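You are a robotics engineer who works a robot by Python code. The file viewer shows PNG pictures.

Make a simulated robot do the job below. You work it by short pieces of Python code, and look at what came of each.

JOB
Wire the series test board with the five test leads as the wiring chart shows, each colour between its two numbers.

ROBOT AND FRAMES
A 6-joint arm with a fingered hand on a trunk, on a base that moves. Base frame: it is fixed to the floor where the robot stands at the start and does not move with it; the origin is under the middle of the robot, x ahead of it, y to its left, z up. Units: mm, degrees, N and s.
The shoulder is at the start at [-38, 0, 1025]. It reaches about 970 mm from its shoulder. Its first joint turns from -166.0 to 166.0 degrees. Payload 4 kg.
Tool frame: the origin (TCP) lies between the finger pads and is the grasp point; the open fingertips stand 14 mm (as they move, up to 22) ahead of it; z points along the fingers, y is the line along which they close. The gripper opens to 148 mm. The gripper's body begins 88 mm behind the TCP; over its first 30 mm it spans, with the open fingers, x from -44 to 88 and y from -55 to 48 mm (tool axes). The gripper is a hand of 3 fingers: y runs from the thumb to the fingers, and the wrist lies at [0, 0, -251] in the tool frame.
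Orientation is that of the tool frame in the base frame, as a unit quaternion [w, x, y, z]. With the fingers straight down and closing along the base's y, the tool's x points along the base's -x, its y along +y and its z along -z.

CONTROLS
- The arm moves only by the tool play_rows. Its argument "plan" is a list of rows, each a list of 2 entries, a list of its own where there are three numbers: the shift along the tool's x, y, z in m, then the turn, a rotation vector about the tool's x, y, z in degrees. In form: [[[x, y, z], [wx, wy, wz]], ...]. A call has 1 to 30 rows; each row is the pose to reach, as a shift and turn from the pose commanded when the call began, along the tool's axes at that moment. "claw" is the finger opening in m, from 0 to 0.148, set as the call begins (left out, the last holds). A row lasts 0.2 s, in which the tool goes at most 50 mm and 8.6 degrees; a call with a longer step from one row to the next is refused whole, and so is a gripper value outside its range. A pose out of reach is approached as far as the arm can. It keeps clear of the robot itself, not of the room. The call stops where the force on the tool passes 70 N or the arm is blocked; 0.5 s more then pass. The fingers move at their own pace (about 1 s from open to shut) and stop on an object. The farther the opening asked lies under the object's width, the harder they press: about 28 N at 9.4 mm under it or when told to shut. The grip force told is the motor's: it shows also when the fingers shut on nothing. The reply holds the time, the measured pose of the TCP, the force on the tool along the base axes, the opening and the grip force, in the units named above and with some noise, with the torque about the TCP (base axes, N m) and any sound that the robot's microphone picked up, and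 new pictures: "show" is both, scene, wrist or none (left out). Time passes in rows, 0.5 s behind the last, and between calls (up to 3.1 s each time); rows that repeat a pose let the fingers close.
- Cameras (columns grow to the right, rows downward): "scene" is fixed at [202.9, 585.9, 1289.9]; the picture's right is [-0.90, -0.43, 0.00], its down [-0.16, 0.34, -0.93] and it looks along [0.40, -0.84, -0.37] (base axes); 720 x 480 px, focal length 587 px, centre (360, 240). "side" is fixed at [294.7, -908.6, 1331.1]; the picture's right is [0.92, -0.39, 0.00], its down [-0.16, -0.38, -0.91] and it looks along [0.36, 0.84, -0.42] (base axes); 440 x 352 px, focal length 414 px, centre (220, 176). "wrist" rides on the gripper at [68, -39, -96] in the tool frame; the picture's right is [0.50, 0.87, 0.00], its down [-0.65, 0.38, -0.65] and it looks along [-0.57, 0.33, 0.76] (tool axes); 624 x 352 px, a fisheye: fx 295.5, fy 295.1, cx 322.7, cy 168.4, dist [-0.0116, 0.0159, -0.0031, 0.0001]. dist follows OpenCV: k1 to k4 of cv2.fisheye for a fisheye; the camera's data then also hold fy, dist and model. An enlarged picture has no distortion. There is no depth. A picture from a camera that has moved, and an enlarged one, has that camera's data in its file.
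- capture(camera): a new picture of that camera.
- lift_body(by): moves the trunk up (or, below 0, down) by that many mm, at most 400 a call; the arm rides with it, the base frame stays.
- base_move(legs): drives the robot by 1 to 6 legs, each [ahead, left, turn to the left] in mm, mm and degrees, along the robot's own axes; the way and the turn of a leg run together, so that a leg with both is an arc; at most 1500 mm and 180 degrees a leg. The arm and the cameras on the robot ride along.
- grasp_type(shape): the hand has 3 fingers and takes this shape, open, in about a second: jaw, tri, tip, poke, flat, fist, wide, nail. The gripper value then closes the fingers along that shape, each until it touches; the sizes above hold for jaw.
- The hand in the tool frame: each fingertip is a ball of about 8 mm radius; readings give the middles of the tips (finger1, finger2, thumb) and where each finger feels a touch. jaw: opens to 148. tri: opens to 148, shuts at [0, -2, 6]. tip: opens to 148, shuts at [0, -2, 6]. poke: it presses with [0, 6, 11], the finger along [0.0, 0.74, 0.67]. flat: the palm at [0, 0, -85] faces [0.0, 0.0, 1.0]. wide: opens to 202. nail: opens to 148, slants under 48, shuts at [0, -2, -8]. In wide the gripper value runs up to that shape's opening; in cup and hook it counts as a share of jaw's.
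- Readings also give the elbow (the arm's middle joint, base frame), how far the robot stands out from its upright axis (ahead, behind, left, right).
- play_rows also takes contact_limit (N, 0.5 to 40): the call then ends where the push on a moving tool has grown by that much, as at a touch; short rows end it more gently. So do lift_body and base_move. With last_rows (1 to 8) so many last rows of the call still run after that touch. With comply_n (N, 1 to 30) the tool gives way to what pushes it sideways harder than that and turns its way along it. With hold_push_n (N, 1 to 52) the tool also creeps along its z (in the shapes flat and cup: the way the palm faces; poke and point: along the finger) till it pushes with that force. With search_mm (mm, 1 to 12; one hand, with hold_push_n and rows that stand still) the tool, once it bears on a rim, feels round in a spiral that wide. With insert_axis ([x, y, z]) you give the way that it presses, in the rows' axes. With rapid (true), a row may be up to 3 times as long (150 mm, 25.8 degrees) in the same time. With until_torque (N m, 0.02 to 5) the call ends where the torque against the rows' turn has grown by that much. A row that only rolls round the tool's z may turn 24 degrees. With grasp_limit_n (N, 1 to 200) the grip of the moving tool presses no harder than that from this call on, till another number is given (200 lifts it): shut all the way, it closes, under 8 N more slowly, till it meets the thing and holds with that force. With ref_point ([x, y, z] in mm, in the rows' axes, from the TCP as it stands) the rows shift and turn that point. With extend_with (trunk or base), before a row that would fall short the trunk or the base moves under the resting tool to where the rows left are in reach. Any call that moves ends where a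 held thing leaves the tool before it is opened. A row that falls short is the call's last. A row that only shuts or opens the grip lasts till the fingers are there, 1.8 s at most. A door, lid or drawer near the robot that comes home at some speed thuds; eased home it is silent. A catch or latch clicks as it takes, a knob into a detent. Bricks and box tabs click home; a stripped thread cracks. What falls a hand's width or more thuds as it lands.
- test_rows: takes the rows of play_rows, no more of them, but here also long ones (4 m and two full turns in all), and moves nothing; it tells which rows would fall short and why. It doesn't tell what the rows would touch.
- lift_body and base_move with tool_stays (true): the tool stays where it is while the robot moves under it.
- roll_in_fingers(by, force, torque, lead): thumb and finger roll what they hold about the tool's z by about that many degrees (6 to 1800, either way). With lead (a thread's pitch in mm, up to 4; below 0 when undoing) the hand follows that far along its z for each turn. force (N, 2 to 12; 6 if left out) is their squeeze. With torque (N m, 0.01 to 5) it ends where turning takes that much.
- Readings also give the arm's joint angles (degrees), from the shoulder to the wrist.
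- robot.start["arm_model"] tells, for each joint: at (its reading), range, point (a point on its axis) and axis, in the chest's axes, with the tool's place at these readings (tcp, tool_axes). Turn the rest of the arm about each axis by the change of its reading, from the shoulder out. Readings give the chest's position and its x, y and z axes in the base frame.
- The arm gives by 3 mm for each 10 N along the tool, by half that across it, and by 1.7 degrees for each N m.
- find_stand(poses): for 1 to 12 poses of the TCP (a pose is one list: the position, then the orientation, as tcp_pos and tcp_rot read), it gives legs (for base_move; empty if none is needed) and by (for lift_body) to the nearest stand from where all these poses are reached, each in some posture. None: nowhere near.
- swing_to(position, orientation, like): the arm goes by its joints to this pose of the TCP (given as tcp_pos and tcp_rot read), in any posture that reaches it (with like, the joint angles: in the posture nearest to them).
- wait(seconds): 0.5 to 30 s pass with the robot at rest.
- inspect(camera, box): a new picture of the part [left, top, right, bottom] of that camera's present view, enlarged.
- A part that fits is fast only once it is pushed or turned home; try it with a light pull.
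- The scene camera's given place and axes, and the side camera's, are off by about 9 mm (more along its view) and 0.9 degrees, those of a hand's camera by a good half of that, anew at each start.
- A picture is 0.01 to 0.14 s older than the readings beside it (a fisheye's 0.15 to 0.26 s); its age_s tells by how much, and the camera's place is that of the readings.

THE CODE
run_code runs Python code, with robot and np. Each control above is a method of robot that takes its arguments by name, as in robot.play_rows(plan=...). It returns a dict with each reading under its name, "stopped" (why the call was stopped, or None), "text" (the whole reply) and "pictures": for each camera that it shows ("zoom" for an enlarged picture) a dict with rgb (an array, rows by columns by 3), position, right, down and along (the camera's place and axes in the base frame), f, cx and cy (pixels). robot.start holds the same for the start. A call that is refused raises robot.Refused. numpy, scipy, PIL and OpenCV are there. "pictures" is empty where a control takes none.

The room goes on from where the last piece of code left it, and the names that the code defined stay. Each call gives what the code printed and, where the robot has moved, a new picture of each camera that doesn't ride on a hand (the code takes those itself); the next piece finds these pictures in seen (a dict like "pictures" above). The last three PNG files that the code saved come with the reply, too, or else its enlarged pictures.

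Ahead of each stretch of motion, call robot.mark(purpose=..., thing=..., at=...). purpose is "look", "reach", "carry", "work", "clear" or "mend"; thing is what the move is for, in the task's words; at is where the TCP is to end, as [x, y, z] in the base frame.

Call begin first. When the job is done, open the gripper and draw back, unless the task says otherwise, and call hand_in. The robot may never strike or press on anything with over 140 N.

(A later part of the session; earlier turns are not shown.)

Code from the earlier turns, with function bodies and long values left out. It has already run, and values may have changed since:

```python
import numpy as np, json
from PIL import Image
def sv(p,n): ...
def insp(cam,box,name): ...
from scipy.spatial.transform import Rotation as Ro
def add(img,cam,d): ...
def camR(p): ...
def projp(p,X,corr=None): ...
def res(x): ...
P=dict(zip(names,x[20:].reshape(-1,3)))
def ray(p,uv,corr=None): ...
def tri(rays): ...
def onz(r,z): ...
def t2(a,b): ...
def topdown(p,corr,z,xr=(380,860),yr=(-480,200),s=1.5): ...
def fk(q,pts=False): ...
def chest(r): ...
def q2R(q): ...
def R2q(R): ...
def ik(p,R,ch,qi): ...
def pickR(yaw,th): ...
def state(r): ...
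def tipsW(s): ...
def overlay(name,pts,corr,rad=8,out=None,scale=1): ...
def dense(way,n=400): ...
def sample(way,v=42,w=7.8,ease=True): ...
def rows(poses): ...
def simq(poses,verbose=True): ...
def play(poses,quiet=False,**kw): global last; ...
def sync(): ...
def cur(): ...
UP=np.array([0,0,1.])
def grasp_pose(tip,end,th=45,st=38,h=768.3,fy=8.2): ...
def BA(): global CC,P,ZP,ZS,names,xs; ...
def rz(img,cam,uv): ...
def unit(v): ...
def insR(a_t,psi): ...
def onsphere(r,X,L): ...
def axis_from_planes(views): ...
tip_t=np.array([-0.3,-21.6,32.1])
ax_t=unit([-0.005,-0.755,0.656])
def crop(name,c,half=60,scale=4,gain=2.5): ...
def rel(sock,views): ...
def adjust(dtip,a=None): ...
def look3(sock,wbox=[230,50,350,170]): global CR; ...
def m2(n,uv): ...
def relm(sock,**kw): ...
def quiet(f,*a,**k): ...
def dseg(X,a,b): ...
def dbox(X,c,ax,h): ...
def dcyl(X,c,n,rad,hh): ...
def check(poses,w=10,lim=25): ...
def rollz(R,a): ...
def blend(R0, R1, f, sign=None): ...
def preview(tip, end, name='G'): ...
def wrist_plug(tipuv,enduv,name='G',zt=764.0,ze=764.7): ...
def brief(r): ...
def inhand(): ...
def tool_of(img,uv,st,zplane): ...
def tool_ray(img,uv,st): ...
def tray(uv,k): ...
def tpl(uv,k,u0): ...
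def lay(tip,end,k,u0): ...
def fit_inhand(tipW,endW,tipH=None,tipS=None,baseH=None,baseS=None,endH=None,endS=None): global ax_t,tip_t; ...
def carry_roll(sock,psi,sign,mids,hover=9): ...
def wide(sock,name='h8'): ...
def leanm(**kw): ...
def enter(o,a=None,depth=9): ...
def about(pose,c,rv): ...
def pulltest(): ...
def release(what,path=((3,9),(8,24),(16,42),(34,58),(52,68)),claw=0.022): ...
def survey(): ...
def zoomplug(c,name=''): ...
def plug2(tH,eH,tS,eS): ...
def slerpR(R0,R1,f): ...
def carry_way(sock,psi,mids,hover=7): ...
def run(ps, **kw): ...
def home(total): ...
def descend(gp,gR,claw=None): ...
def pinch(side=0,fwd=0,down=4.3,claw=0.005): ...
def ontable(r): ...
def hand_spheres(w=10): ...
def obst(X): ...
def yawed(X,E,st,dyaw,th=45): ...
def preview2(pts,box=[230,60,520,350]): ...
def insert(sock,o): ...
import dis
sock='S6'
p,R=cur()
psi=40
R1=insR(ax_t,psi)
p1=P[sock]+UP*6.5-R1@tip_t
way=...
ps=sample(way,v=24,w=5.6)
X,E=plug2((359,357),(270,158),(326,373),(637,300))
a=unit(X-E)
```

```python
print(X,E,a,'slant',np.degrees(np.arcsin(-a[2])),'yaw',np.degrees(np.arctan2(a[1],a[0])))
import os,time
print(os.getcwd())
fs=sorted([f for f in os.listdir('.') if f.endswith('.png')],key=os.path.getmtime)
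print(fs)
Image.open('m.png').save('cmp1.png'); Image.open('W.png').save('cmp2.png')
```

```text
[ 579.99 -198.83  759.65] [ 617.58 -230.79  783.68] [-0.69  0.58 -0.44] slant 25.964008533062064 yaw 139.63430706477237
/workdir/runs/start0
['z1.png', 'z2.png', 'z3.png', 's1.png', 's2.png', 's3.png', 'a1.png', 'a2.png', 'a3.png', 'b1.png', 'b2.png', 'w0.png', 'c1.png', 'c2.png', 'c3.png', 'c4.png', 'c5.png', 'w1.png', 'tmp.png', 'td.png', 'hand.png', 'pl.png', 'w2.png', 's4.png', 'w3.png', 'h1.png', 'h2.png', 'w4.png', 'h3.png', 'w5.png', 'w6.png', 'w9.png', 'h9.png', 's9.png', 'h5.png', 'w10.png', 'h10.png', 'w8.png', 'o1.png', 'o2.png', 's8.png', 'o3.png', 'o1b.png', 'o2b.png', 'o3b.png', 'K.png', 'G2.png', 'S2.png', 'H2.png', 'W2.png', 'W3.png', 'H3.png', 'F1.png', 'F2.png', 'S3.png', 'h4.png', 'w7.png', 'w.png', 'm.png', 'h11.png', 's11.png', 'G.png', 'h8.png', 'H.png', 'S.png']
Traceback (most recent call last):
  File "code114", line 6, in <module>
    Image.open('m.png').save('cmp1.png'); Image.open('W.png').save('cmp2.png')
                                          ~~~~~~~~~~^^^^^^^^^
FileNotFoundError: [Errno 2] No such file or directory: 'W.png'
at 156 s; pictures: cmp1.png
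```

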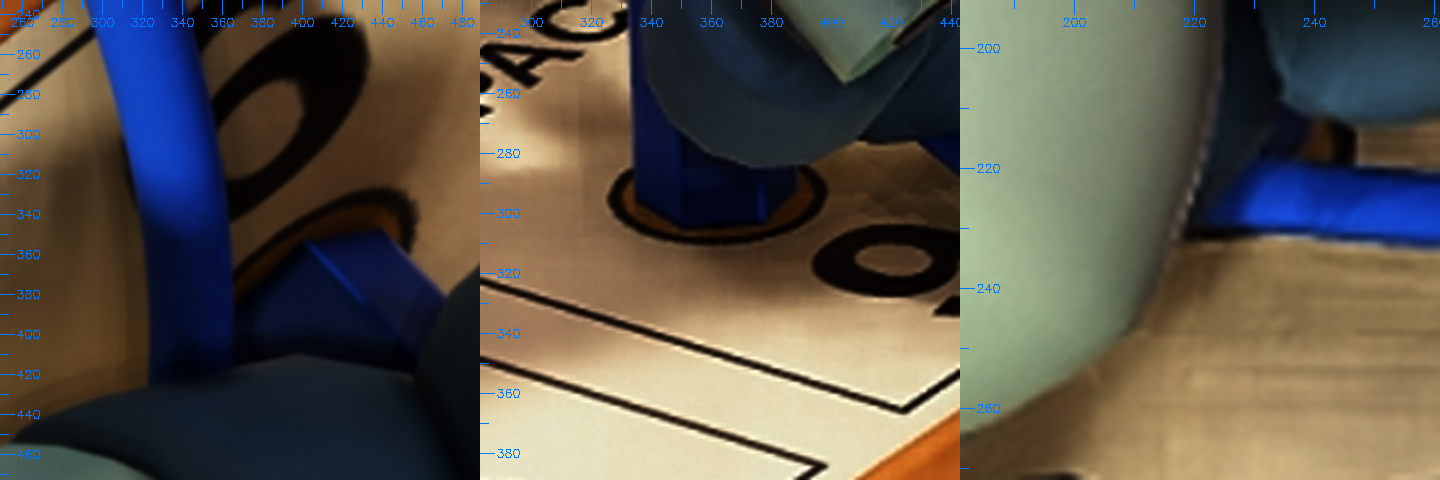

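```python
def mont(names,out,h=440):
    ims=[Image.open(n).convert('RGB') for n in names]
    ims=[i.resize((int(i.width*h/i.height),h)) for i in ims]
    W_=sum(i.width for i in ims); M=Image.new('RGB',(W_,h)); x=0
    for i in ims: M.paste(i,(x,0)); x+=i.width
    M.save(out)
mont(['W2.png','W3.png','w7.png'],'cmp1.png')
mont(['H2.png','S2.png','H3.png'],'cmp2.png')
mont(['F1.png','F2.png','S3.png'],'cmp3.png')
for f in ['W2.png','W3.png','w7.png','H2.png','H3.png','F1.png','S3.png','h4.png','w.png']: print(f,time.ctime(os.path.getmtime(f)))
```

```text
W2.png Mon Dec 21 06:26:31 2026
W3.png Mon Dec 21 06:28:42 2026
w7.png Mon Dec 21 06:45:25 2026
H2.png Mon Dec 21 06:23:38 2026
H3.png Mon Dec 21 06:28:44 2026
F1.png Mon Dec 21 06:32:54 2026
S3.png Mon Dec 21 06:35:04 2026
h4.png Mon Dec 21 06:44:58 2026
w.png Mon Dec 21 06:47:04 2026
at 156 s; pictures: cmp1.png, cmp2.png, cmp3.png
```

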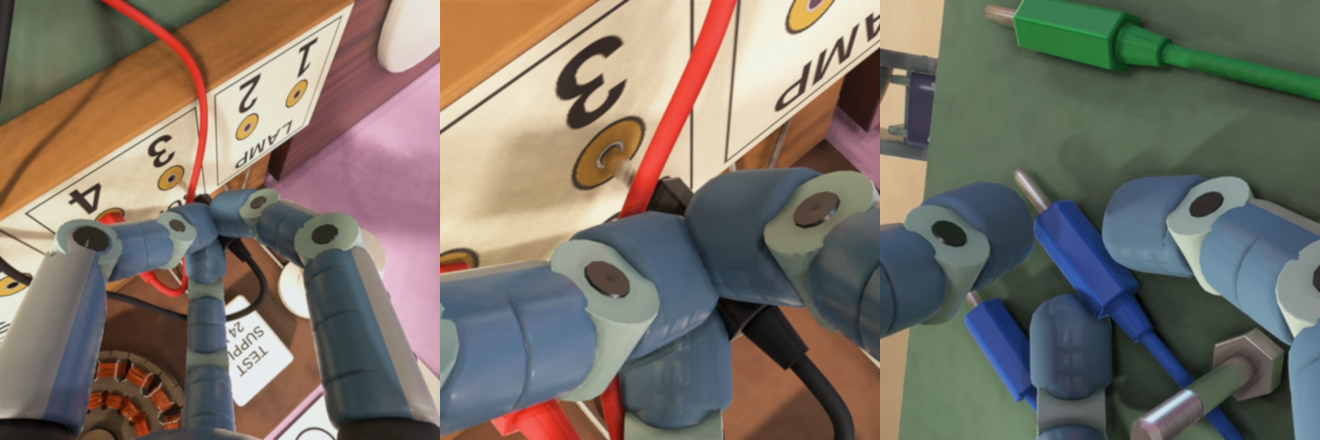

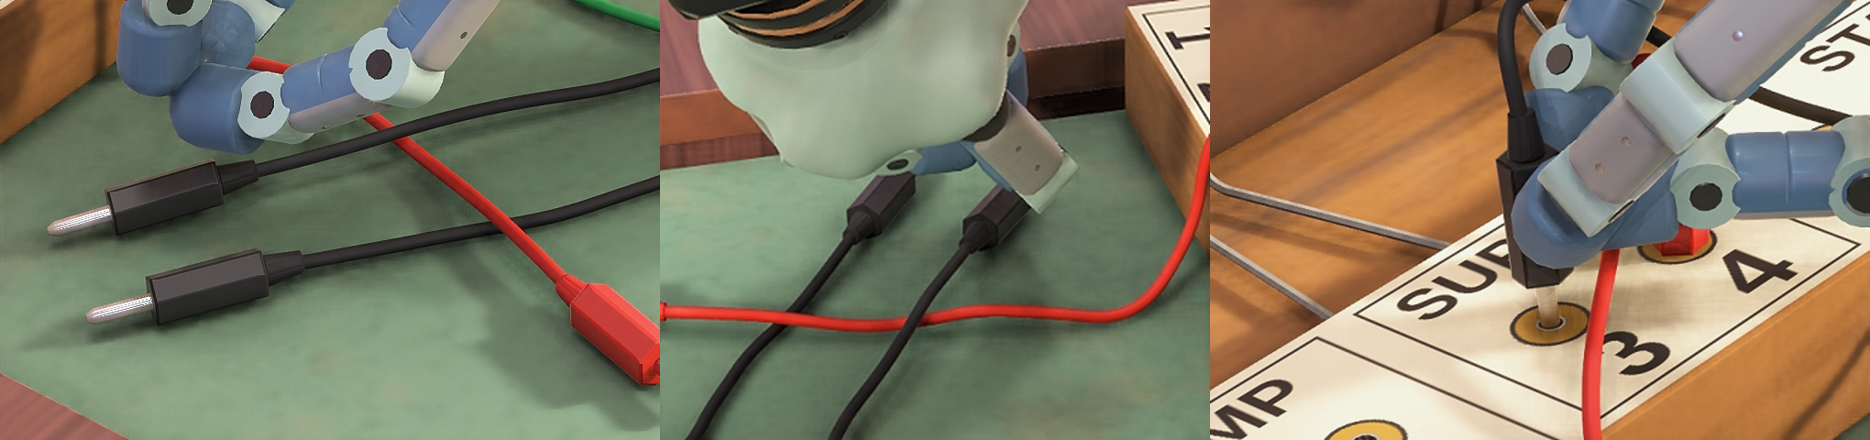

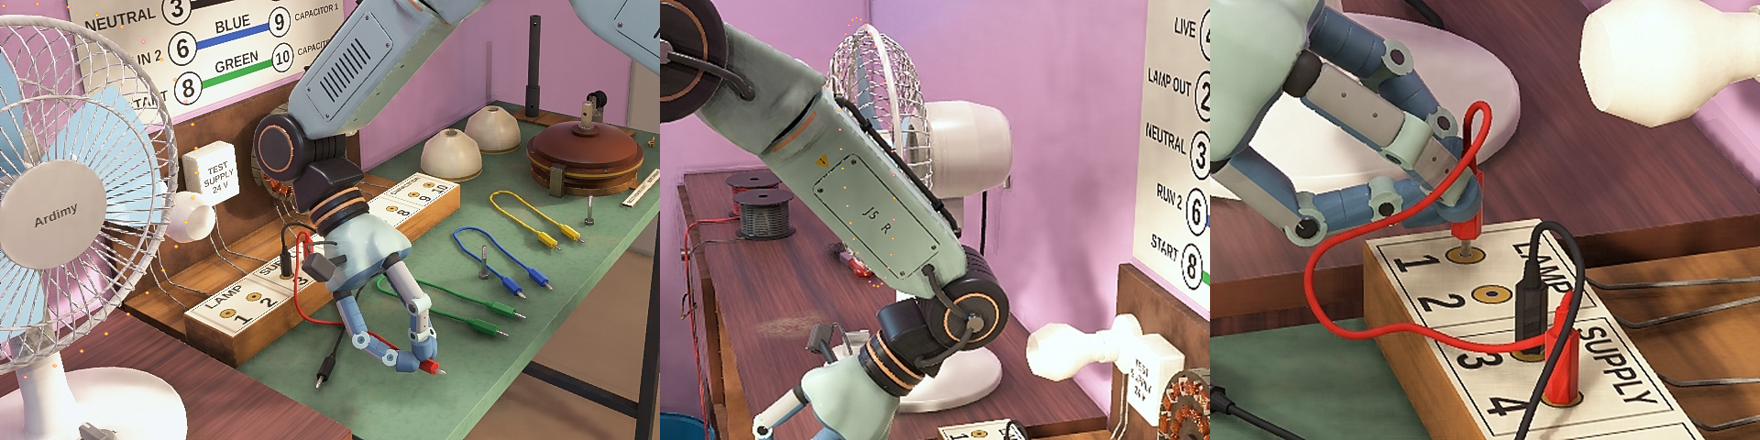

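```python
yaw=np.degrees(np.arctan2(a[1],a[0])); slant=np.degrees(np.arcsin(-a[2]))
gR=pickR(yaw,90-slant-48)
# wanted place of the plug's tip in the tool frame, as in the grips that held
gp=X+np.array([0,0,0.4])-gR@np.array([0,-20.6,33.6])
c=X-a*38
print(gp,c,gR.T@a,gR.T@(c-gp))
nrm=unit(np.cross(gR[:,0],a)); nrm=nrm if nrm[2]>0 else -nrm; print(nrm)
p,R=cur(); print(p,R)
way=[(p,R),(gp+nrm*45+UP*12,slerpR(R,gR,0.8)),(gp+nrm*16,gR)]
ps=sample(way,v=24,w=7.4); print(len(ps))
check(ps+[(gp,gR)],26,40)
for q_ in ps: print(q_[0])
```

```text
[ 602.14 -217.66  786.65] [ 606.02 -220.96  776.29] [ 0.   -0.74  0.67] [-0.    7.75  8.56]
[-0.33  0.28  0.9 ]
[ 606.05 -258.2   888.37] [[-0.13  0.98 -0.14]
 [ 0.99  0.14  0.07]
 [ 0.09 -0.13 -0.99]]
9
n 10 qmin [ 19.  28.  83.   6.  62. -29.   0.] qmax [22. 40. 89. 10. 67. 14.  0.] step [1. 3. 2. 1. 1. 8. 0.] 
 qend [20.5 40.  83.3 10.3 62.2 13.8  0. ]
{'strip': (3.2, 'finger', 9), 'bolt1': (32.6, 'finger', 8), 'plugS7': (30.7, 'finger', 9)}
[ 601.28 -247.63  887.83]
[ 594.71 -231.63  884.17]
[ 590.55 -219.76  877.39]
[ 588.27 -211.65  867.93]
[ 587.33 -206.87  856.21]
[ 587.13 -204.98  842.71]
[ 590.02 -207.15  824.26]
[ 594.73 -211.15  808.06]
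[ 596.81 -213.13  801.04]
at 156 s; pictures: none, as the robot has not moved
```

```python
def cage_pose(X,a,phi,rho,st=34,off=0.0):
    yaw=np.degrees(np.arctan2(a[1],a[0])); slant=np.degrees(np.arcsin(-a[2]))
    R=Ro.from_rotvec(a*np.radians(rho)).as_matrix()@pickR(yaw,90-slant-phi)
    c=X-a*st
    return c-R@np.array([0,off,5.0]),R
def clear(p,R,w):
    out={}
    for s_,rad,nm in hand_spheres(w):
        Xs=p+R@s_
        out['table']=min(out.get('table',1e9),Xs[2]-759-rad)
        for k_,d_ in obst(Xs).items(): out[k_]=min(out.get(k_,1e9),d_-rad)
    tips=[(p+R@np.array([(8+w/2)*np.cos(t),(8+w/2)*np.sin(t),6]))[2]-759 for t in np.radians([30,150,270])]
    return {k_:round(float(d_),1) for k_,d_ in out.items() if d_<25},np.round(tips,1)
for phi in (25,30,35,40):
    for rho in (0,-10,-20,-30,-40):
        print(phi,rho,*clear(*cage_pose(X,a,phi,rho,34.5,1.0),19))
```

```text
25 0 {'table': -0.9, 'strip': -17.1, 'plugS9': 1.1} [10.1 10.1 26.6]
25 -10 {'table': -3.3, 'strip': -10.4, 'plugS9': 4.1} [12.6  7.8 26.4]
25 -20 {'table': -5.5, 'strip': -4.8, 'plugS9': 6.0} [15.2  5.8 25.7]
25 -30 {'table': -7.3, 'strip': 1.7, 'plugS9': 8.5} [17.8  4.2 24.7]
25 -40 {'table': -8.7, 'strip': -1.2, 'plugS9': 11.4} [20.4  2.9 23.2]
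30 0 {'table': -0.3, 'strip': -13.1, 'plugS9': 11.2} [10.6 10.6 25.3]
30 -10 {'table': -2.8, 'strip': -7.2, 'plugS9': 12.8} [13.1  8.3 25.1]
30 -20 {'table': -5.0, 'strip': -1.2, 'plugS9': 15.0} [15.6  6.3 24.4]
30 -30 {'table': -6.8, 'strip': 5.3, 'plugS9': 17.7} [18.3  4.6 23.4]
30 -40 {'table': -8.2, 'strip': 4.6, 'plugS9': 20.7} [20.9  3.3 22. ]
35 0 {'table': 0.3, 'strip': -9.3, 'plugS9': 20.2} [11.1 11.1 23.9]
35 -10 {'table': -2.2, 'strip': -4.1, 'plugS9': 21.9} [13.6  8.8 23.7]
35 -20 {'table': -4.4, 'strip': 2.5, 'plugS9': 24.3} [16.2  6.8 23.1]
35 -30 {'table': -6.2, 'strip': 9.0} [18.8  5.1 22.1]
35 -40 {'table': -7.7, 'strip': 11.0} [21.3  3.8 20.8]
40 0 {'table': 0.9, 'strip': -6.6} [11.7 11.7 22.4]
40 -10 {'table': -1.6, 'strip': -0.5} [14.1  9.4 22.2]
40 -20 {'table': -3.8, 'strip': 6.2} [16.7  7.4 21.6]
40 -30 {'table': -5.7, 'strip': 12.0} [19.3  5.7 20.7]
40 -40 {'table': -7.1, 'strip': 17.0} [21.8  4.3 19.5]
at 156 s; pictures: none, as the robot has not moved
```

```python
def air_pose(X,a,phi,rho,st=38,dl=1.8):
    yaw=np.degrees(np.arctan2(a[1],a[0])); slant=np.degrees(np.arcsin(-a[2]))
    R=Ro.from_rotvec(a*np.radians(rho)).as_matrix()@pickR(yaw,90-slant-phi)
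    n=R@np.array([0,-np.cos(np.radians(phi)),-np.sin(np.radians(phi))])
    c=X-a*st
    return c+n*dl-R@np.array([0,6.3,6.0]),R,n
Xc_=X+np.array([0,0,0.4])
gp,gR,nrm=air_pose(Xc_,a,39,-11,38,1.8)
print(gp,nrm,'tip in tool',gR.T@(Xc_-gp),clear(gp,gR,24))
p,R=cur()
way=[(p,R),(gp+nrm*42+UP*14,slerpR(R,gR,0.8)),(gp+nrm*15,gR)]
ps=sample(way,v=24,w=7.4); print(len(ps))
check(ps+[(gp,gR)],24,40)
robot.mark(purpose='mend',thing='second plug of the blue test lead, which slipped out',at=[float(v) for v in gp.round()])
r=play(ps+[ps[-1]],claw=0.024,quiet=True,grasp_limit_n=200); brief(r)
preview2([X,X-a*16,X-a*44,E],box=[230,40,450,260])
zoomplug(X-a*38)
```

```text
[ 601.77 -219.97  786.24] [-0.45  0.13  0.88] tip in tool [  0.   -16.22  36.66] ({'table': 3.8, 'strip': 5.1}, array([20.7, 14.8, 30.1]))
8
n 9 qmin [ 22.  30.  75.   6.  68. -30.   0.] qmax [25. 46. 85. 19. 74. -1.  0.] step [1. 3. 2. 2. 1. 6. 0.] 
 qend [24.5 45.5 75.4 18.5 73.4 -0.7  0. ]
{'strip': (5.1, 'finger', 8), 'bolt1': (35.9, 'finger', 6), 'plugS9': (34.9, 'palm', 8), 'plugS7': (33.9, 'finger', 8)}
cmd-meas [0.81 3.22 1.07] [ 0.09 -0.09  0.24]
{'stopped': None, 'tcp_pos': [594.2, -221.2, 798.4], 'ft_force': [-0.3, -0.9, 0.0], 'width': 25.1, 'grip_force': 0.1, 'fingertips': [[16.6, 10.3, 5.9], [-17.4, 9.9, 4.9], [0.4, -20.0, 6.6]], 'touch': None, 'heard': None}
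at 158 s; pictures: scene, side, G.png, H.png, S.png
```

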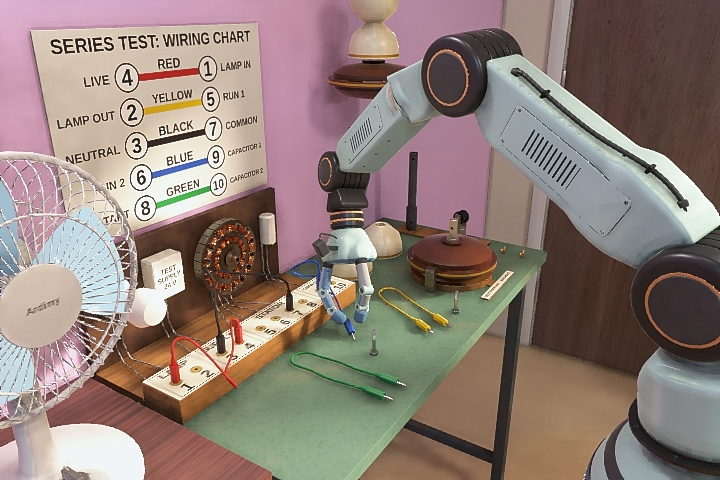

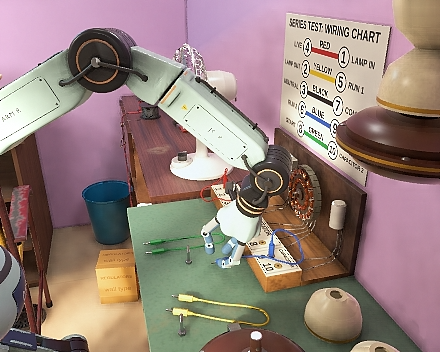

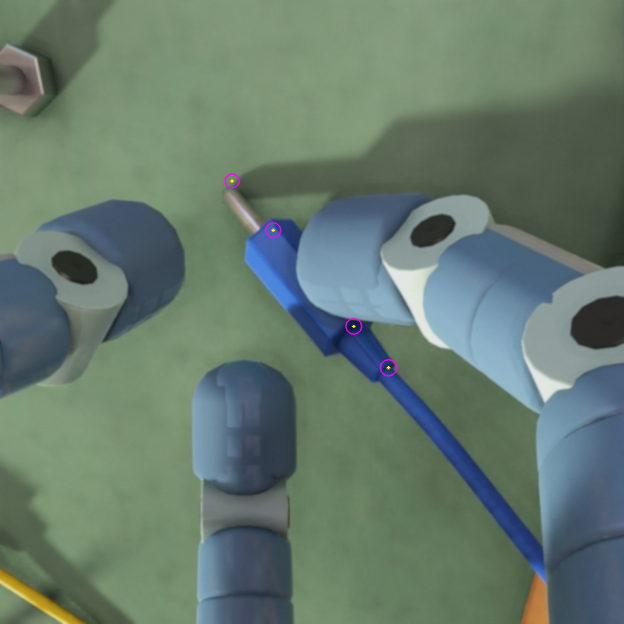

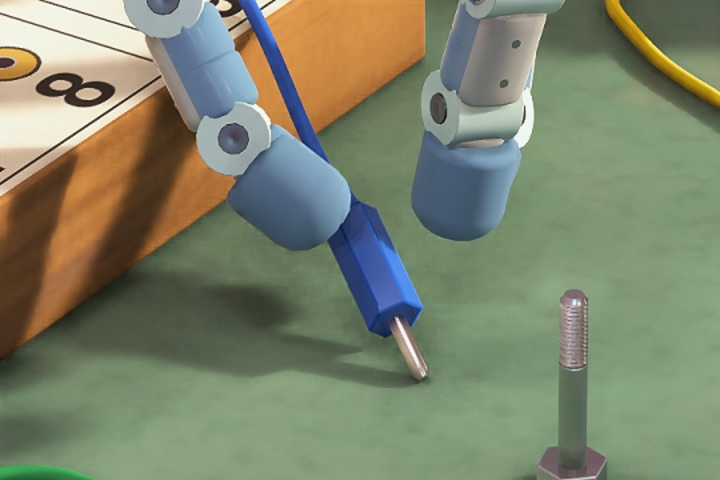

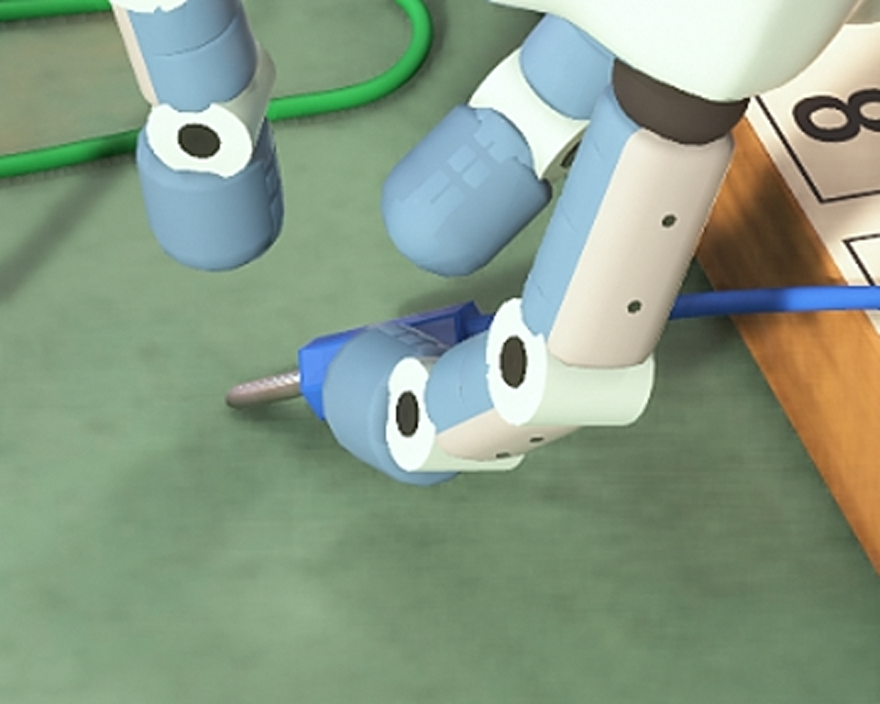

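```python
p,R=cur()
dc=p-np.array(r['tcp_pos']); print(dc)
tg=gp+dc*0.9-gR[:,0]*0.6
ps=[(p+(tg-p)*f+(dc*0.9)*(fx-f),gR) for f,fx in ((0.25,0.7),(0.55,1),(0.85,1),(1.0,1),(1.0,1))]
r=play(ps,quiet=True); brief(r)
preview2([X,X-a*16,X-a*44,E],box=[230,30,430,230])
zoomplug(X-a*38)
print(gR.T@(np.array(r['tcp_pos'])-gp))
```

```text
[0.81 3.22 1.07]
cmd-meas [ 0.65  2.35 -0.2 ] [ 0.09 -0.06  0.14]
{'stopped': None, 'tcp_pos': [601.5, -219.9, 787.3], 'ft_force': [-0.1, 0.3, -0.3], 'width': 25.1, 'grip_force': 0.0, 'fingertips': [[16.6, 10.3, 5.9], [-17.4, 9.9, 4.9], [0.4, -20.0, 6.6]], 'touch': None, 'heard': None}
[ 0.08 -0.68 -0.86]
at 159 s; pictures: scene, side, G.png, H.png, S.png
```

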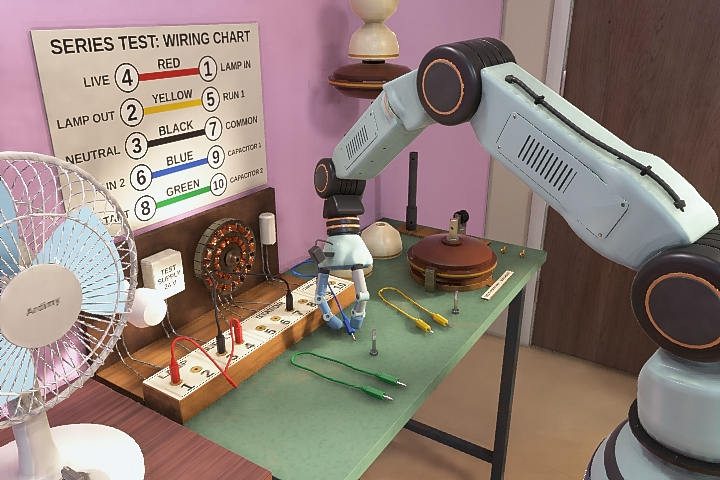

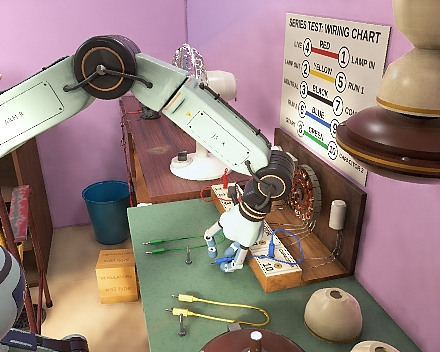

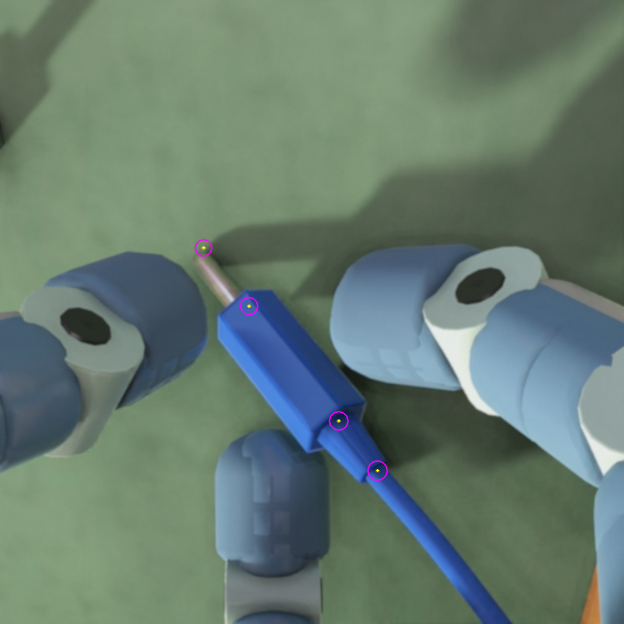

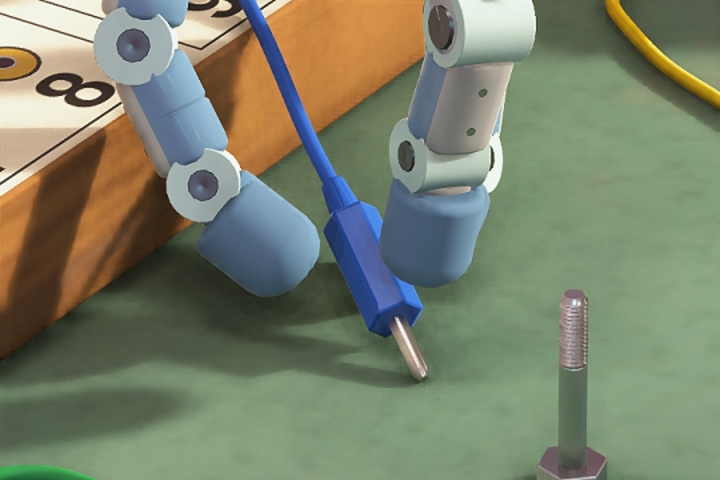

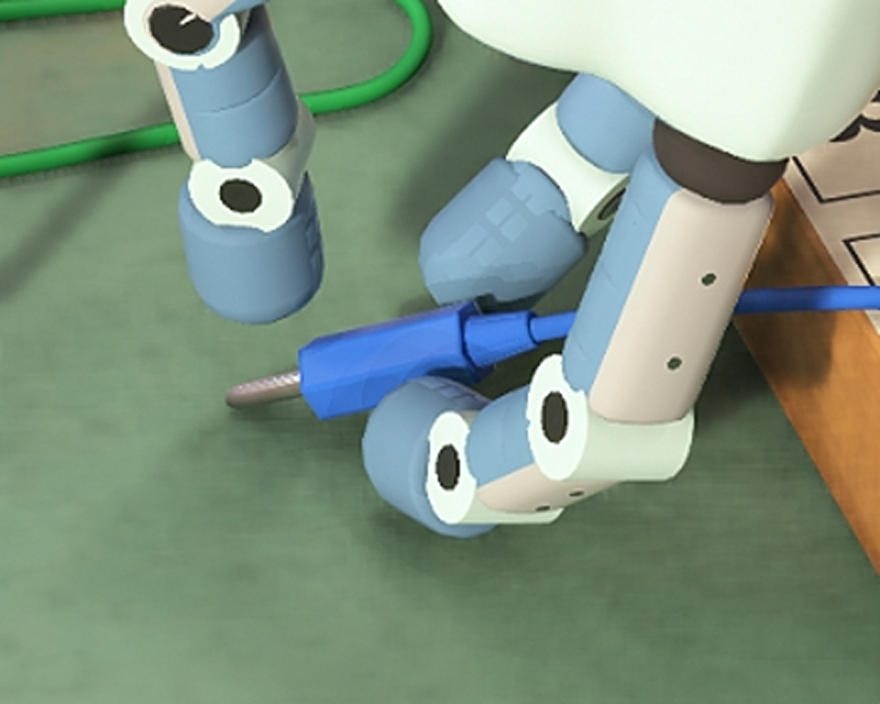

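```python
p,R=cur()
p2=p-gR[:,0]*0.4-nrm*0.5
r=play([(p2,R)]*3,quiet=True,claw=0.005,grasp_limit_n=200); brief(r)
inhand()
```

```text
cmd-meas [-0.05  1.96 -0.91] [0.14 0.07 0.26]
{'stopped': None, 'tcp_pos': [602.2, -219.9, 787.5], 'ft_force': [0.4, 0.4, -0.2], 'width': 12.4, 'grip_force': 22.7, 'fingertips': [[11.7, 5.4, 4.5], [-9.7, 1.0, 4.3], [-0.2, -6.3, 1.7]], 'touch': [[6.9, 4.1, 3.9], [-4.4, -0.3, 3.1], [-1.4, -3.1, 4.2]], 'heard': None}
at 161 s; pictures: scene, side, W.png, H.png, S.png
```

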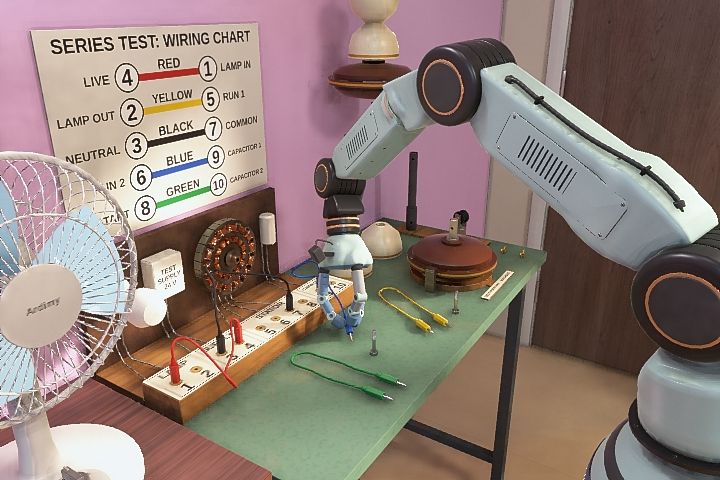

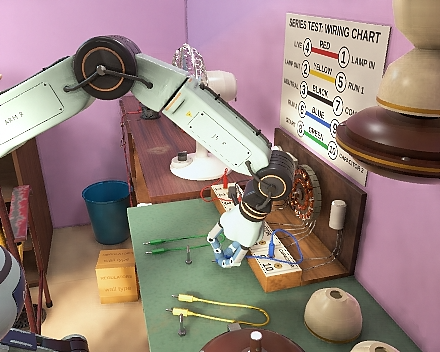

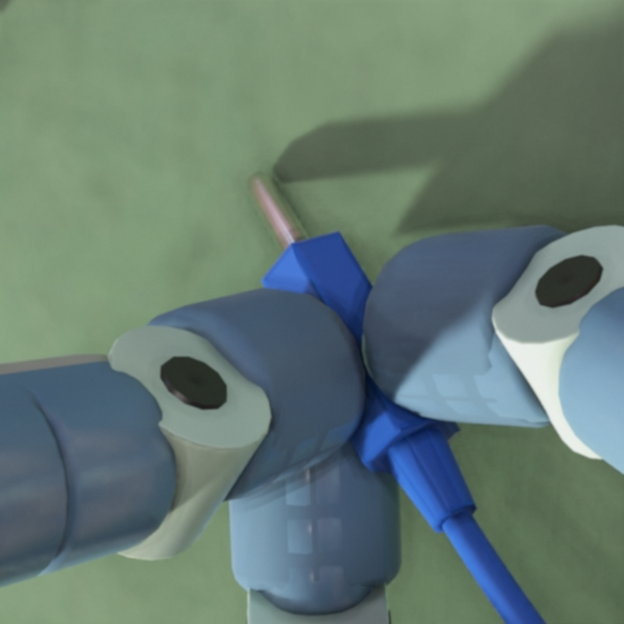

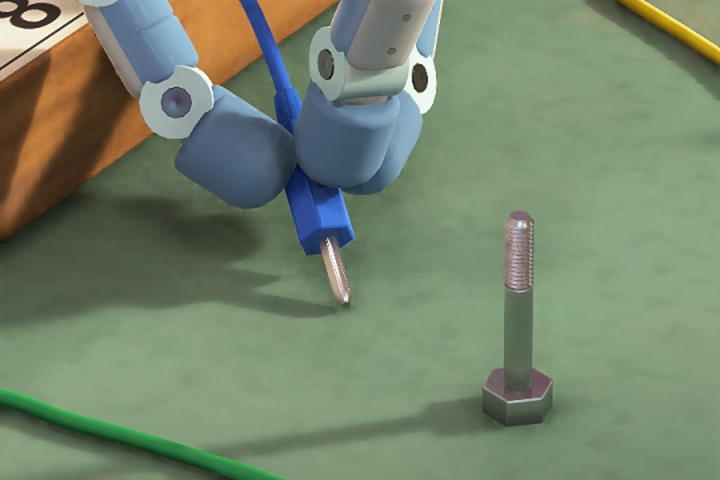

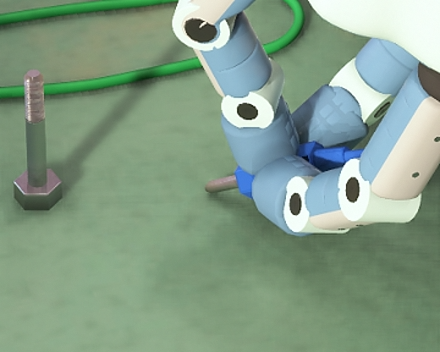

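```python
fit_inhand((256,176),(456,522),tipH=(346,305),baseH=(329,239),tipS=(206,187),baseS=(238,181),endH=(285,92),endS=(360,155))
def gripgeo(r):
    ex=unit(np.array([1.,0,0])-ax_t*ax_t[0]); n=np.cross(ex,ax_t); n=n if n[1]<0 else -n
    for nm,arr in (('tip',r['fingertips']),('touch',r['touch'] or [])):
        for f_ in arr:
            if f_ is None: continue
            d=np.array(f_)-tip_t; print(nm,'lat %.1f up %.1f station %.1f'%(d@ex,d@n,-d@ax_t))
gripgeo(r)
print(r['text'])
```

```text
tip [  2.91 -15.73  35.67] axis [ 0.09 -0.59  0.81] phi 36.0 station 36.8 dw [ 0.63  2.18 -1.33] rms 2.73
tip lat 12.0 up 1.2 station 36.7
tip lat -9.6 up 4.9 station 36.2
tip lat -0.3 up 12.3 station 33.2
touch lat 7.2 up 2.6 station 36.9
touch lat -4.3 up 6.7 station 35.9
touch lat -1.5 up 8.3 station 33.1
time: 160.8
tcp_pos: [602.2, -219.9, 787.5]
tcp_rot: [-0.226, 0.858, 0.46, -0.022]
ft_force: [0.4, 0.4, -0.2]
mean force: [0.31, 0.07, -0.18]
wrist_torque: [-0.02, 0.02, 0.03]
width: 12.4
grip_force: 22.7
shape: jaw
fingertips: [[11.7, 5.4, 4.5], [-9.7, 1.0, 4.3], [-0.2, -6.3, 1.7]]
touch: [[6.9, 4.1, 3.9], [-4.4, -0.3, 3.1], [-1.4, -3.1, 4.2]]
joint angles: [24.6, 45.3, 0.0, 75.4, 18.4, 73.5, -0.4]
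elbow: [408.8, -179.7, 1206.6]
joints allow a turn about the tool's z of: [170.0, -170.0]
trunk travel left (down, up): [-175.0, 142.0]
robot x, y, heading: [139.8, -56.6, 0.2]
stands out: [586.0, 313.0, 359.0, 317.0]
chest position: [72.2, -61.0, 1031.7]
chest axes: [[0.9823, 0.0017, -0.1875], [-0.0017, 1.0, 0.0], [0.1875, 0.0003, 0.9823]]
at 161 s; pictures: none, as the robot has not moved
```

```python
r=robot.wait(seconds=2.0); last=r; brief(r)
inhand()
```

```text
{'stopped': None, 'tcp_pos': [602.2, -219.9, 787.5], 'ft_force': [-0.4, -0.6, 0.9], 'width': 11.9, 'grip_force': 21.2, 'fingertips': [[11.7, 5.4, 4.5], [-9.7, 1.0, 4.3], [-0.2, -6.3, 1.7]], 'touch': [[7.2, 5.5, 5.0], [-4.2, 1.5, 3.4], [-0.9, -2.3, 4.0]], 'heard': None}
at 163 s; pictures: scene, side, W.png, H.png, S.png
```

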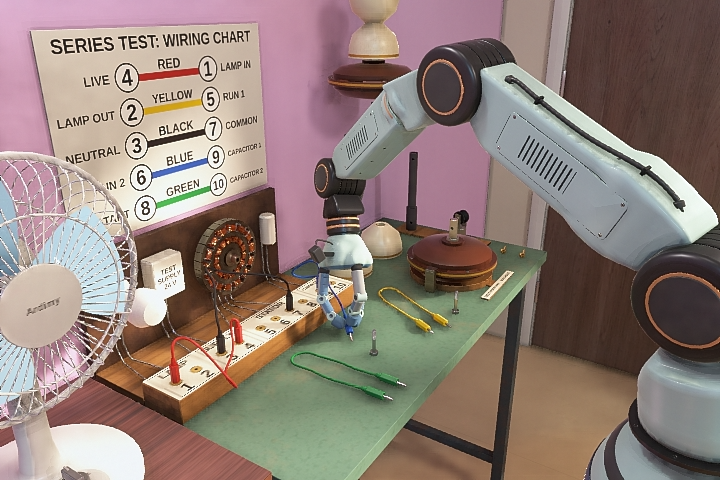

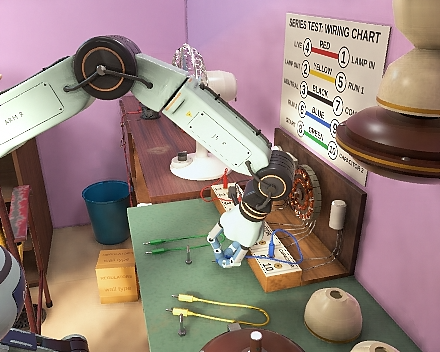

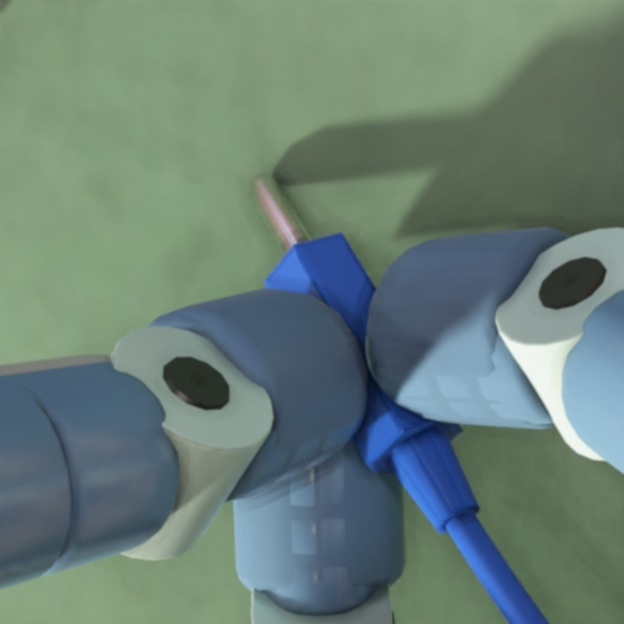

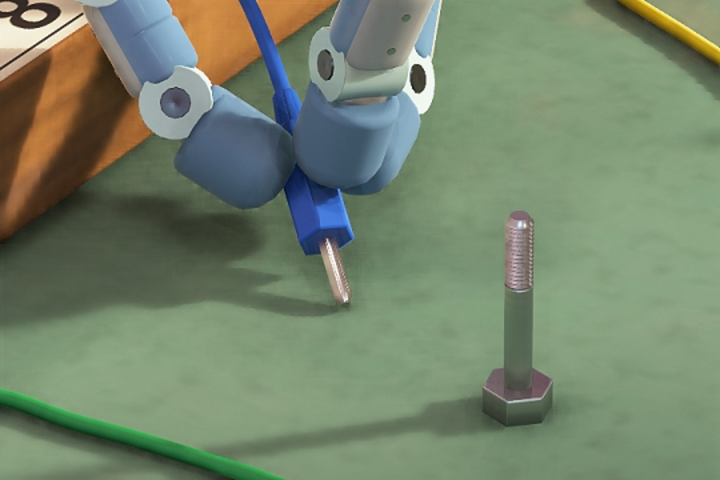

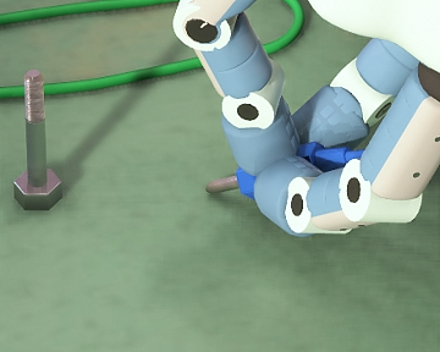

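```python
fit_inhand((259,177),(460,522),tipH=(346,305),baseH=(329,239),tipS=(206,189),baseS=(238,181))
fit_inhand((259,177),(460,522),tipH=(346,305),baseH=(329,239),tipS=(206,189),baseS=(238,181),endH=(285,90))
gripgeo(r)
sock='S6'; psi=40
R1=insR(ax_t,psi); p1=P[sock]+UP*6.5-R1@tip_t
p,R=cur()
way=[(p,R),(p+np.array([-2,0,25]),slerpR(R,R1,0.04)),(np.array([622,-230,862.]),slerpR(R,R1,0.25)),(np.array([662,-228,908.]),slerpR(R,R1,0.55)),(np.array([692,-180,898.]),slerpR(R,R1,0.88)),(p1+UP*22,R1),(p1,R1)]
ps=sample(way,v=22,w=5.6); print(len(ps),p1)
check(ps,10,30)
check([(p1-UP*22.5,R1)],6,30)
```

```text
tip [  3.29 -15.05  35.88] axis [ 0.1  -0.57  0.82] phi 34.8 station 36.7 dw [-0.74  2.72 -1.47] rms 1.59
tip [  3.2  -14.93  35.81] axis [ 0.08 -0.56  0.83] phi 33.9 station 36.7 dw [-0.74  2.71 -1.4 ] rms 1.6
tip lat 11.6 up 0.6 station 36.5
tip lat -9.9 up 4.3 station 36.0
tip lat -0.6 up 11.8 station 33.3
touch lat 7.1 up 0.2 station 36.5
touch lat -4.4 up 4.4 station 36.6
touch lat -1.3 up 7.2 station 33.7
21 [ 701.65 -152.69  843.71]
n 21 qmin [  21.   25.   77.   18.   39. -117.    0.] qmax [25. 44. 99. 60. 73. -2.  0.] step [ 1.  3.  2.  6.  3. 10.  0.] 
 qend [  20.9   30.    99.1   60.4   38.7 -116.7    0. ]
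{'strip': (17.5, 'finger', 0), 'plugS7': (7.4, 'finger', 20)}
n 1 qmin [  21.   32.   99.   63.   37. -120.    0.] qmax [  21.   32.   99.   63.   37. -120.    0.] step  
 qend [  20.8   32.4   99.2   63.2   37.4 -120.2    0. ]
{'strip': (-0.2, 'finger', 0), 'plugS7': (4.3, 'finger', 0)}
at 163 s; pictures: none, as the robot has not moved
```

```python
robot.mark(purpose='carry',thing='second plug of the blue test lead, to socket 6',at=[float(v) for v in p1.round()])
run(ps+[ps[-1]])
wide('S7')
try: look3(sock)
except Exception as e_: print(e_)
```

```text
cmd-meas [-2.15  2.91  0.91] [ 0.23 -0.33  0.18]
{'stopped': None, 'tcp_pos': [703.8, -155.6, 842.8], 'ft_force': [-0.7, -0.4, 0.3], 'width': 11.8, 'grip_force': 20.5, 'fingertips': [[11.7, 5.4, 4.5], [-9.7, 1.0, 4.3], [0.0, -6.2, 0.8]], 'touch': [[7.5, 4.1, 5.2], [-3.6, 0.8, 4.4], None], 'heard': None}
at 168 s; pictures: scene, side, h8.png, m.png
```

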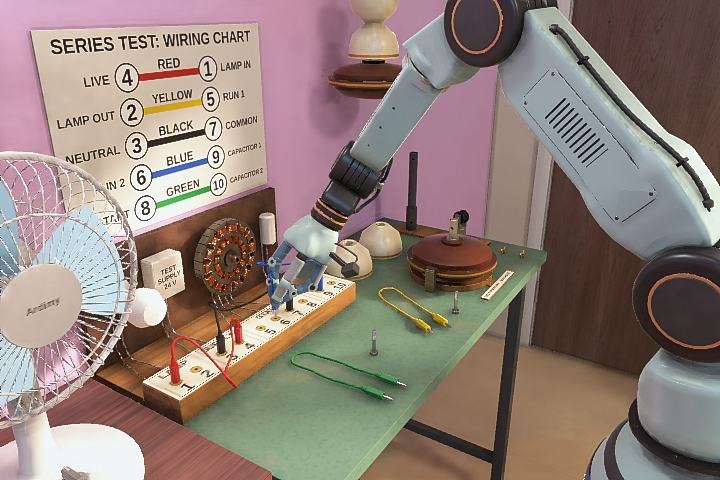

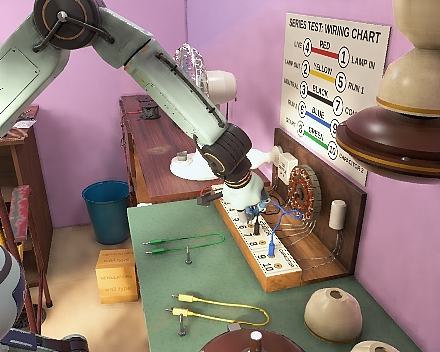

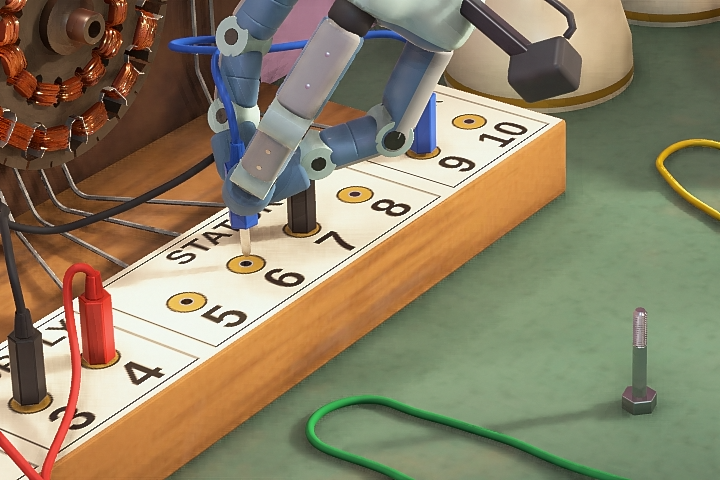

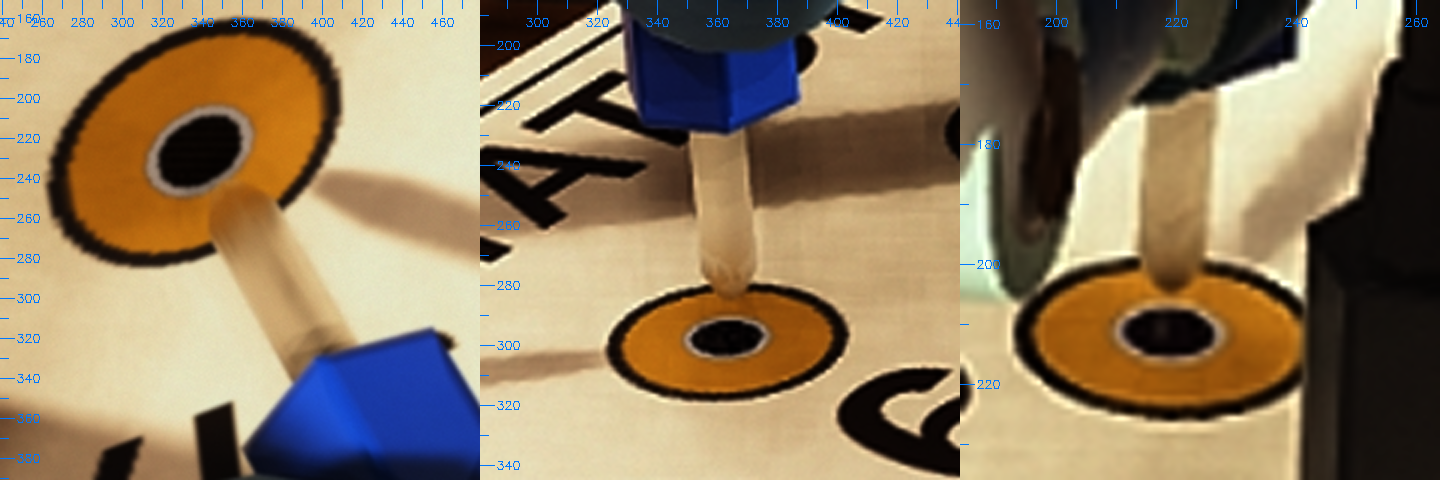

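```python
o=relm(sock,W=((231,193),(200,151)),H=((731,293),(727,338)),S=((1172,290),(1168,333)))
a_=leanm(W=((231,193),(322,362)),H=((731,293),(718,128)),S=((1172,290),(1181,95)))
print(o,a_)
```

```text
offset (array([-0.17, -0.2 ,  3.39]), [0.5, 0.3, 0.4])
axis [-0.02  0.01 -1.  ] [1.26 1.18 0.02]
[-0.17 -0.2   3.39] [-0.02  0.01 -1.  ]
at 168 s; pictures: none, as the robot has not moved
```

```python
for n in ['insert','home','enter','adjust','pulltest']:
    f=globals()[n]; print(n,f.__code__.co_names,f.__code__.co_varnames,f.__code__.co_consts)
import io
b=io.StringIO(); dis.dis(home,file=b); print(' | '.join(l.split('(')[-1].rstrip(')') for l in b.getvalue().splitlines() if '(' in l))
b=io.StringIO(); dis.dis(insert,file=b); print(' | '.join(l.split('(')[-1].rstrip(')') for l in b.getvalue().splitlines() if '(' in l))
```

```text
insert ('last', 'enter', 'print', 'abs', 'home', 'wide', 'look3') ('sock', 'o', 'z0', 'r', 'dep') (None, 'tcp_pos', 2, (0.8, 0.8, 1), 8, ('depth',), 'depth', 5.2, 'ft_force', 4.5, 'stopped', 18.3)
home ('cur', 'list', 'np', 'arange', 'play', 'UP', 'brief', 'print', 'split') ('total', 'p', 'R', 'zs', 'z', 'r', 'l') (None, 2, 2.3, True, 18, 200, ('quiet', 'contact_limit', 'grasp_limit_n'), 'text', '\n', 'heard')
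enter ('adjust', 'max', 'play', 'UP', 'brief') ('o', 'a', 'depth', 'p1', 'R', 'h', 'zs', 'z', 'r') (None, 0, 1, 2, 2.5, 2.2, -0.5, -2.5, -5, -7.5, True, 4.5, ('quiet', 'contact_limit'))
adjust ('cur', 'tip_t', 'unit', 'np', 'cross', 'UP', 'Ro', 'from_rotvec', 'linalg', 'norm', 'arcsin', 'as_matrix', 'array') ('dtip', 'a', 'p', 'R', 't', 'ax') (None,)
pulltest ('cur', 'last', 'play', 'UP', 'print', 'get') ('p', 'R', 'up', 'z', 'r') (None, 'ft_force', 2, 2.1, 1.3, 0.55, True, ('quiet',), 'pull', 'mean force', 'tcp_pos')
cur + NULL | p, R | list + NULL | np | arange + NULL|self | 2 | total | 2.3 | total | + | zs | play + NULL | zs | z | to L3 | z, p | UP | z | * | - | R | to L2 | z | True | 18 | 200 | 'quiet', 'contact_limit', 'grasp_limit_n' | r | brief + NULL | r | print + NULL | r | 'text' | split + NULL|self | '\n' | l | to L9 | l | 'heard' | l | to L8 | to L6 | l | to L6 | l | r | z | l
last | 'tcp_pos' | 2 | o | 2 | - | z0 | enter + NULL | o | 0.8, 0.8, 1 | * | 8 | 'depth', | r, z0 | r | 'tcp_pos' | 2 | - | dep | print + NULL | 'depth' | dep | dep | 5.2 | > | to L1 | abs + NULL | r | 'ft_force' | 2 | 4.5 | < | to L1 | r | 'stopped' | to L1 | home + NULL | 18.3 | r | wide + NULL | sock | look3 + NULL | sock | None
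at 168 s; pictures: none, as the robot has not moved
```

```python
robot.mark(purpose='work',thing='blue test lead into socket 6',at=[float(v) for v in (np.array(last['tcp_pos'])-UP*20).round()])
insert(sock,o)
```

```text
cmd-meas [ 0.59  2.48 -1.48] [ 0.22 -0.06  0.12]
{'stopped': None, 'tcp_pos': [701.2, -155.0, 833.8], 'ft_force': [-0.2, 0.7, 3.2], 'width': 11.9, 'grip_force': 20.7, 'fingertips': [[11.7, 5.4, 4.5], [-9.7, 1.0, 4.3], [0.1, -5.4, 1.6]], 'touch': [[6.9, 4.4, 5.4], [-4.1, 1.5, 4.4], None], 'heard': None}
depth 5.605062184811459
cmd-meas [ 0.39  3.48 -6.48] [ 0.12 -0.02  0.1 ]
{'stopped': None, 'tcp_pos': [701.4, -156.0, 820.5], 'ft_force': [-3.7, 0.3, 16.3], 'width': 11.8, 'grip_force': 21.6, 'fingertips': [[10.8, 6.2, 3.1], [-9.7, 1.0, 4.3], [-0.5, -4.0, 0.9]], 'touch': [[7.0, 4.7, 4.7], [-3.8, 1.2, 3.9], None], 'heard': 'snap'}
['heard: snap']
at 172 s; pictures: scene, side, h8.png, m.png
```

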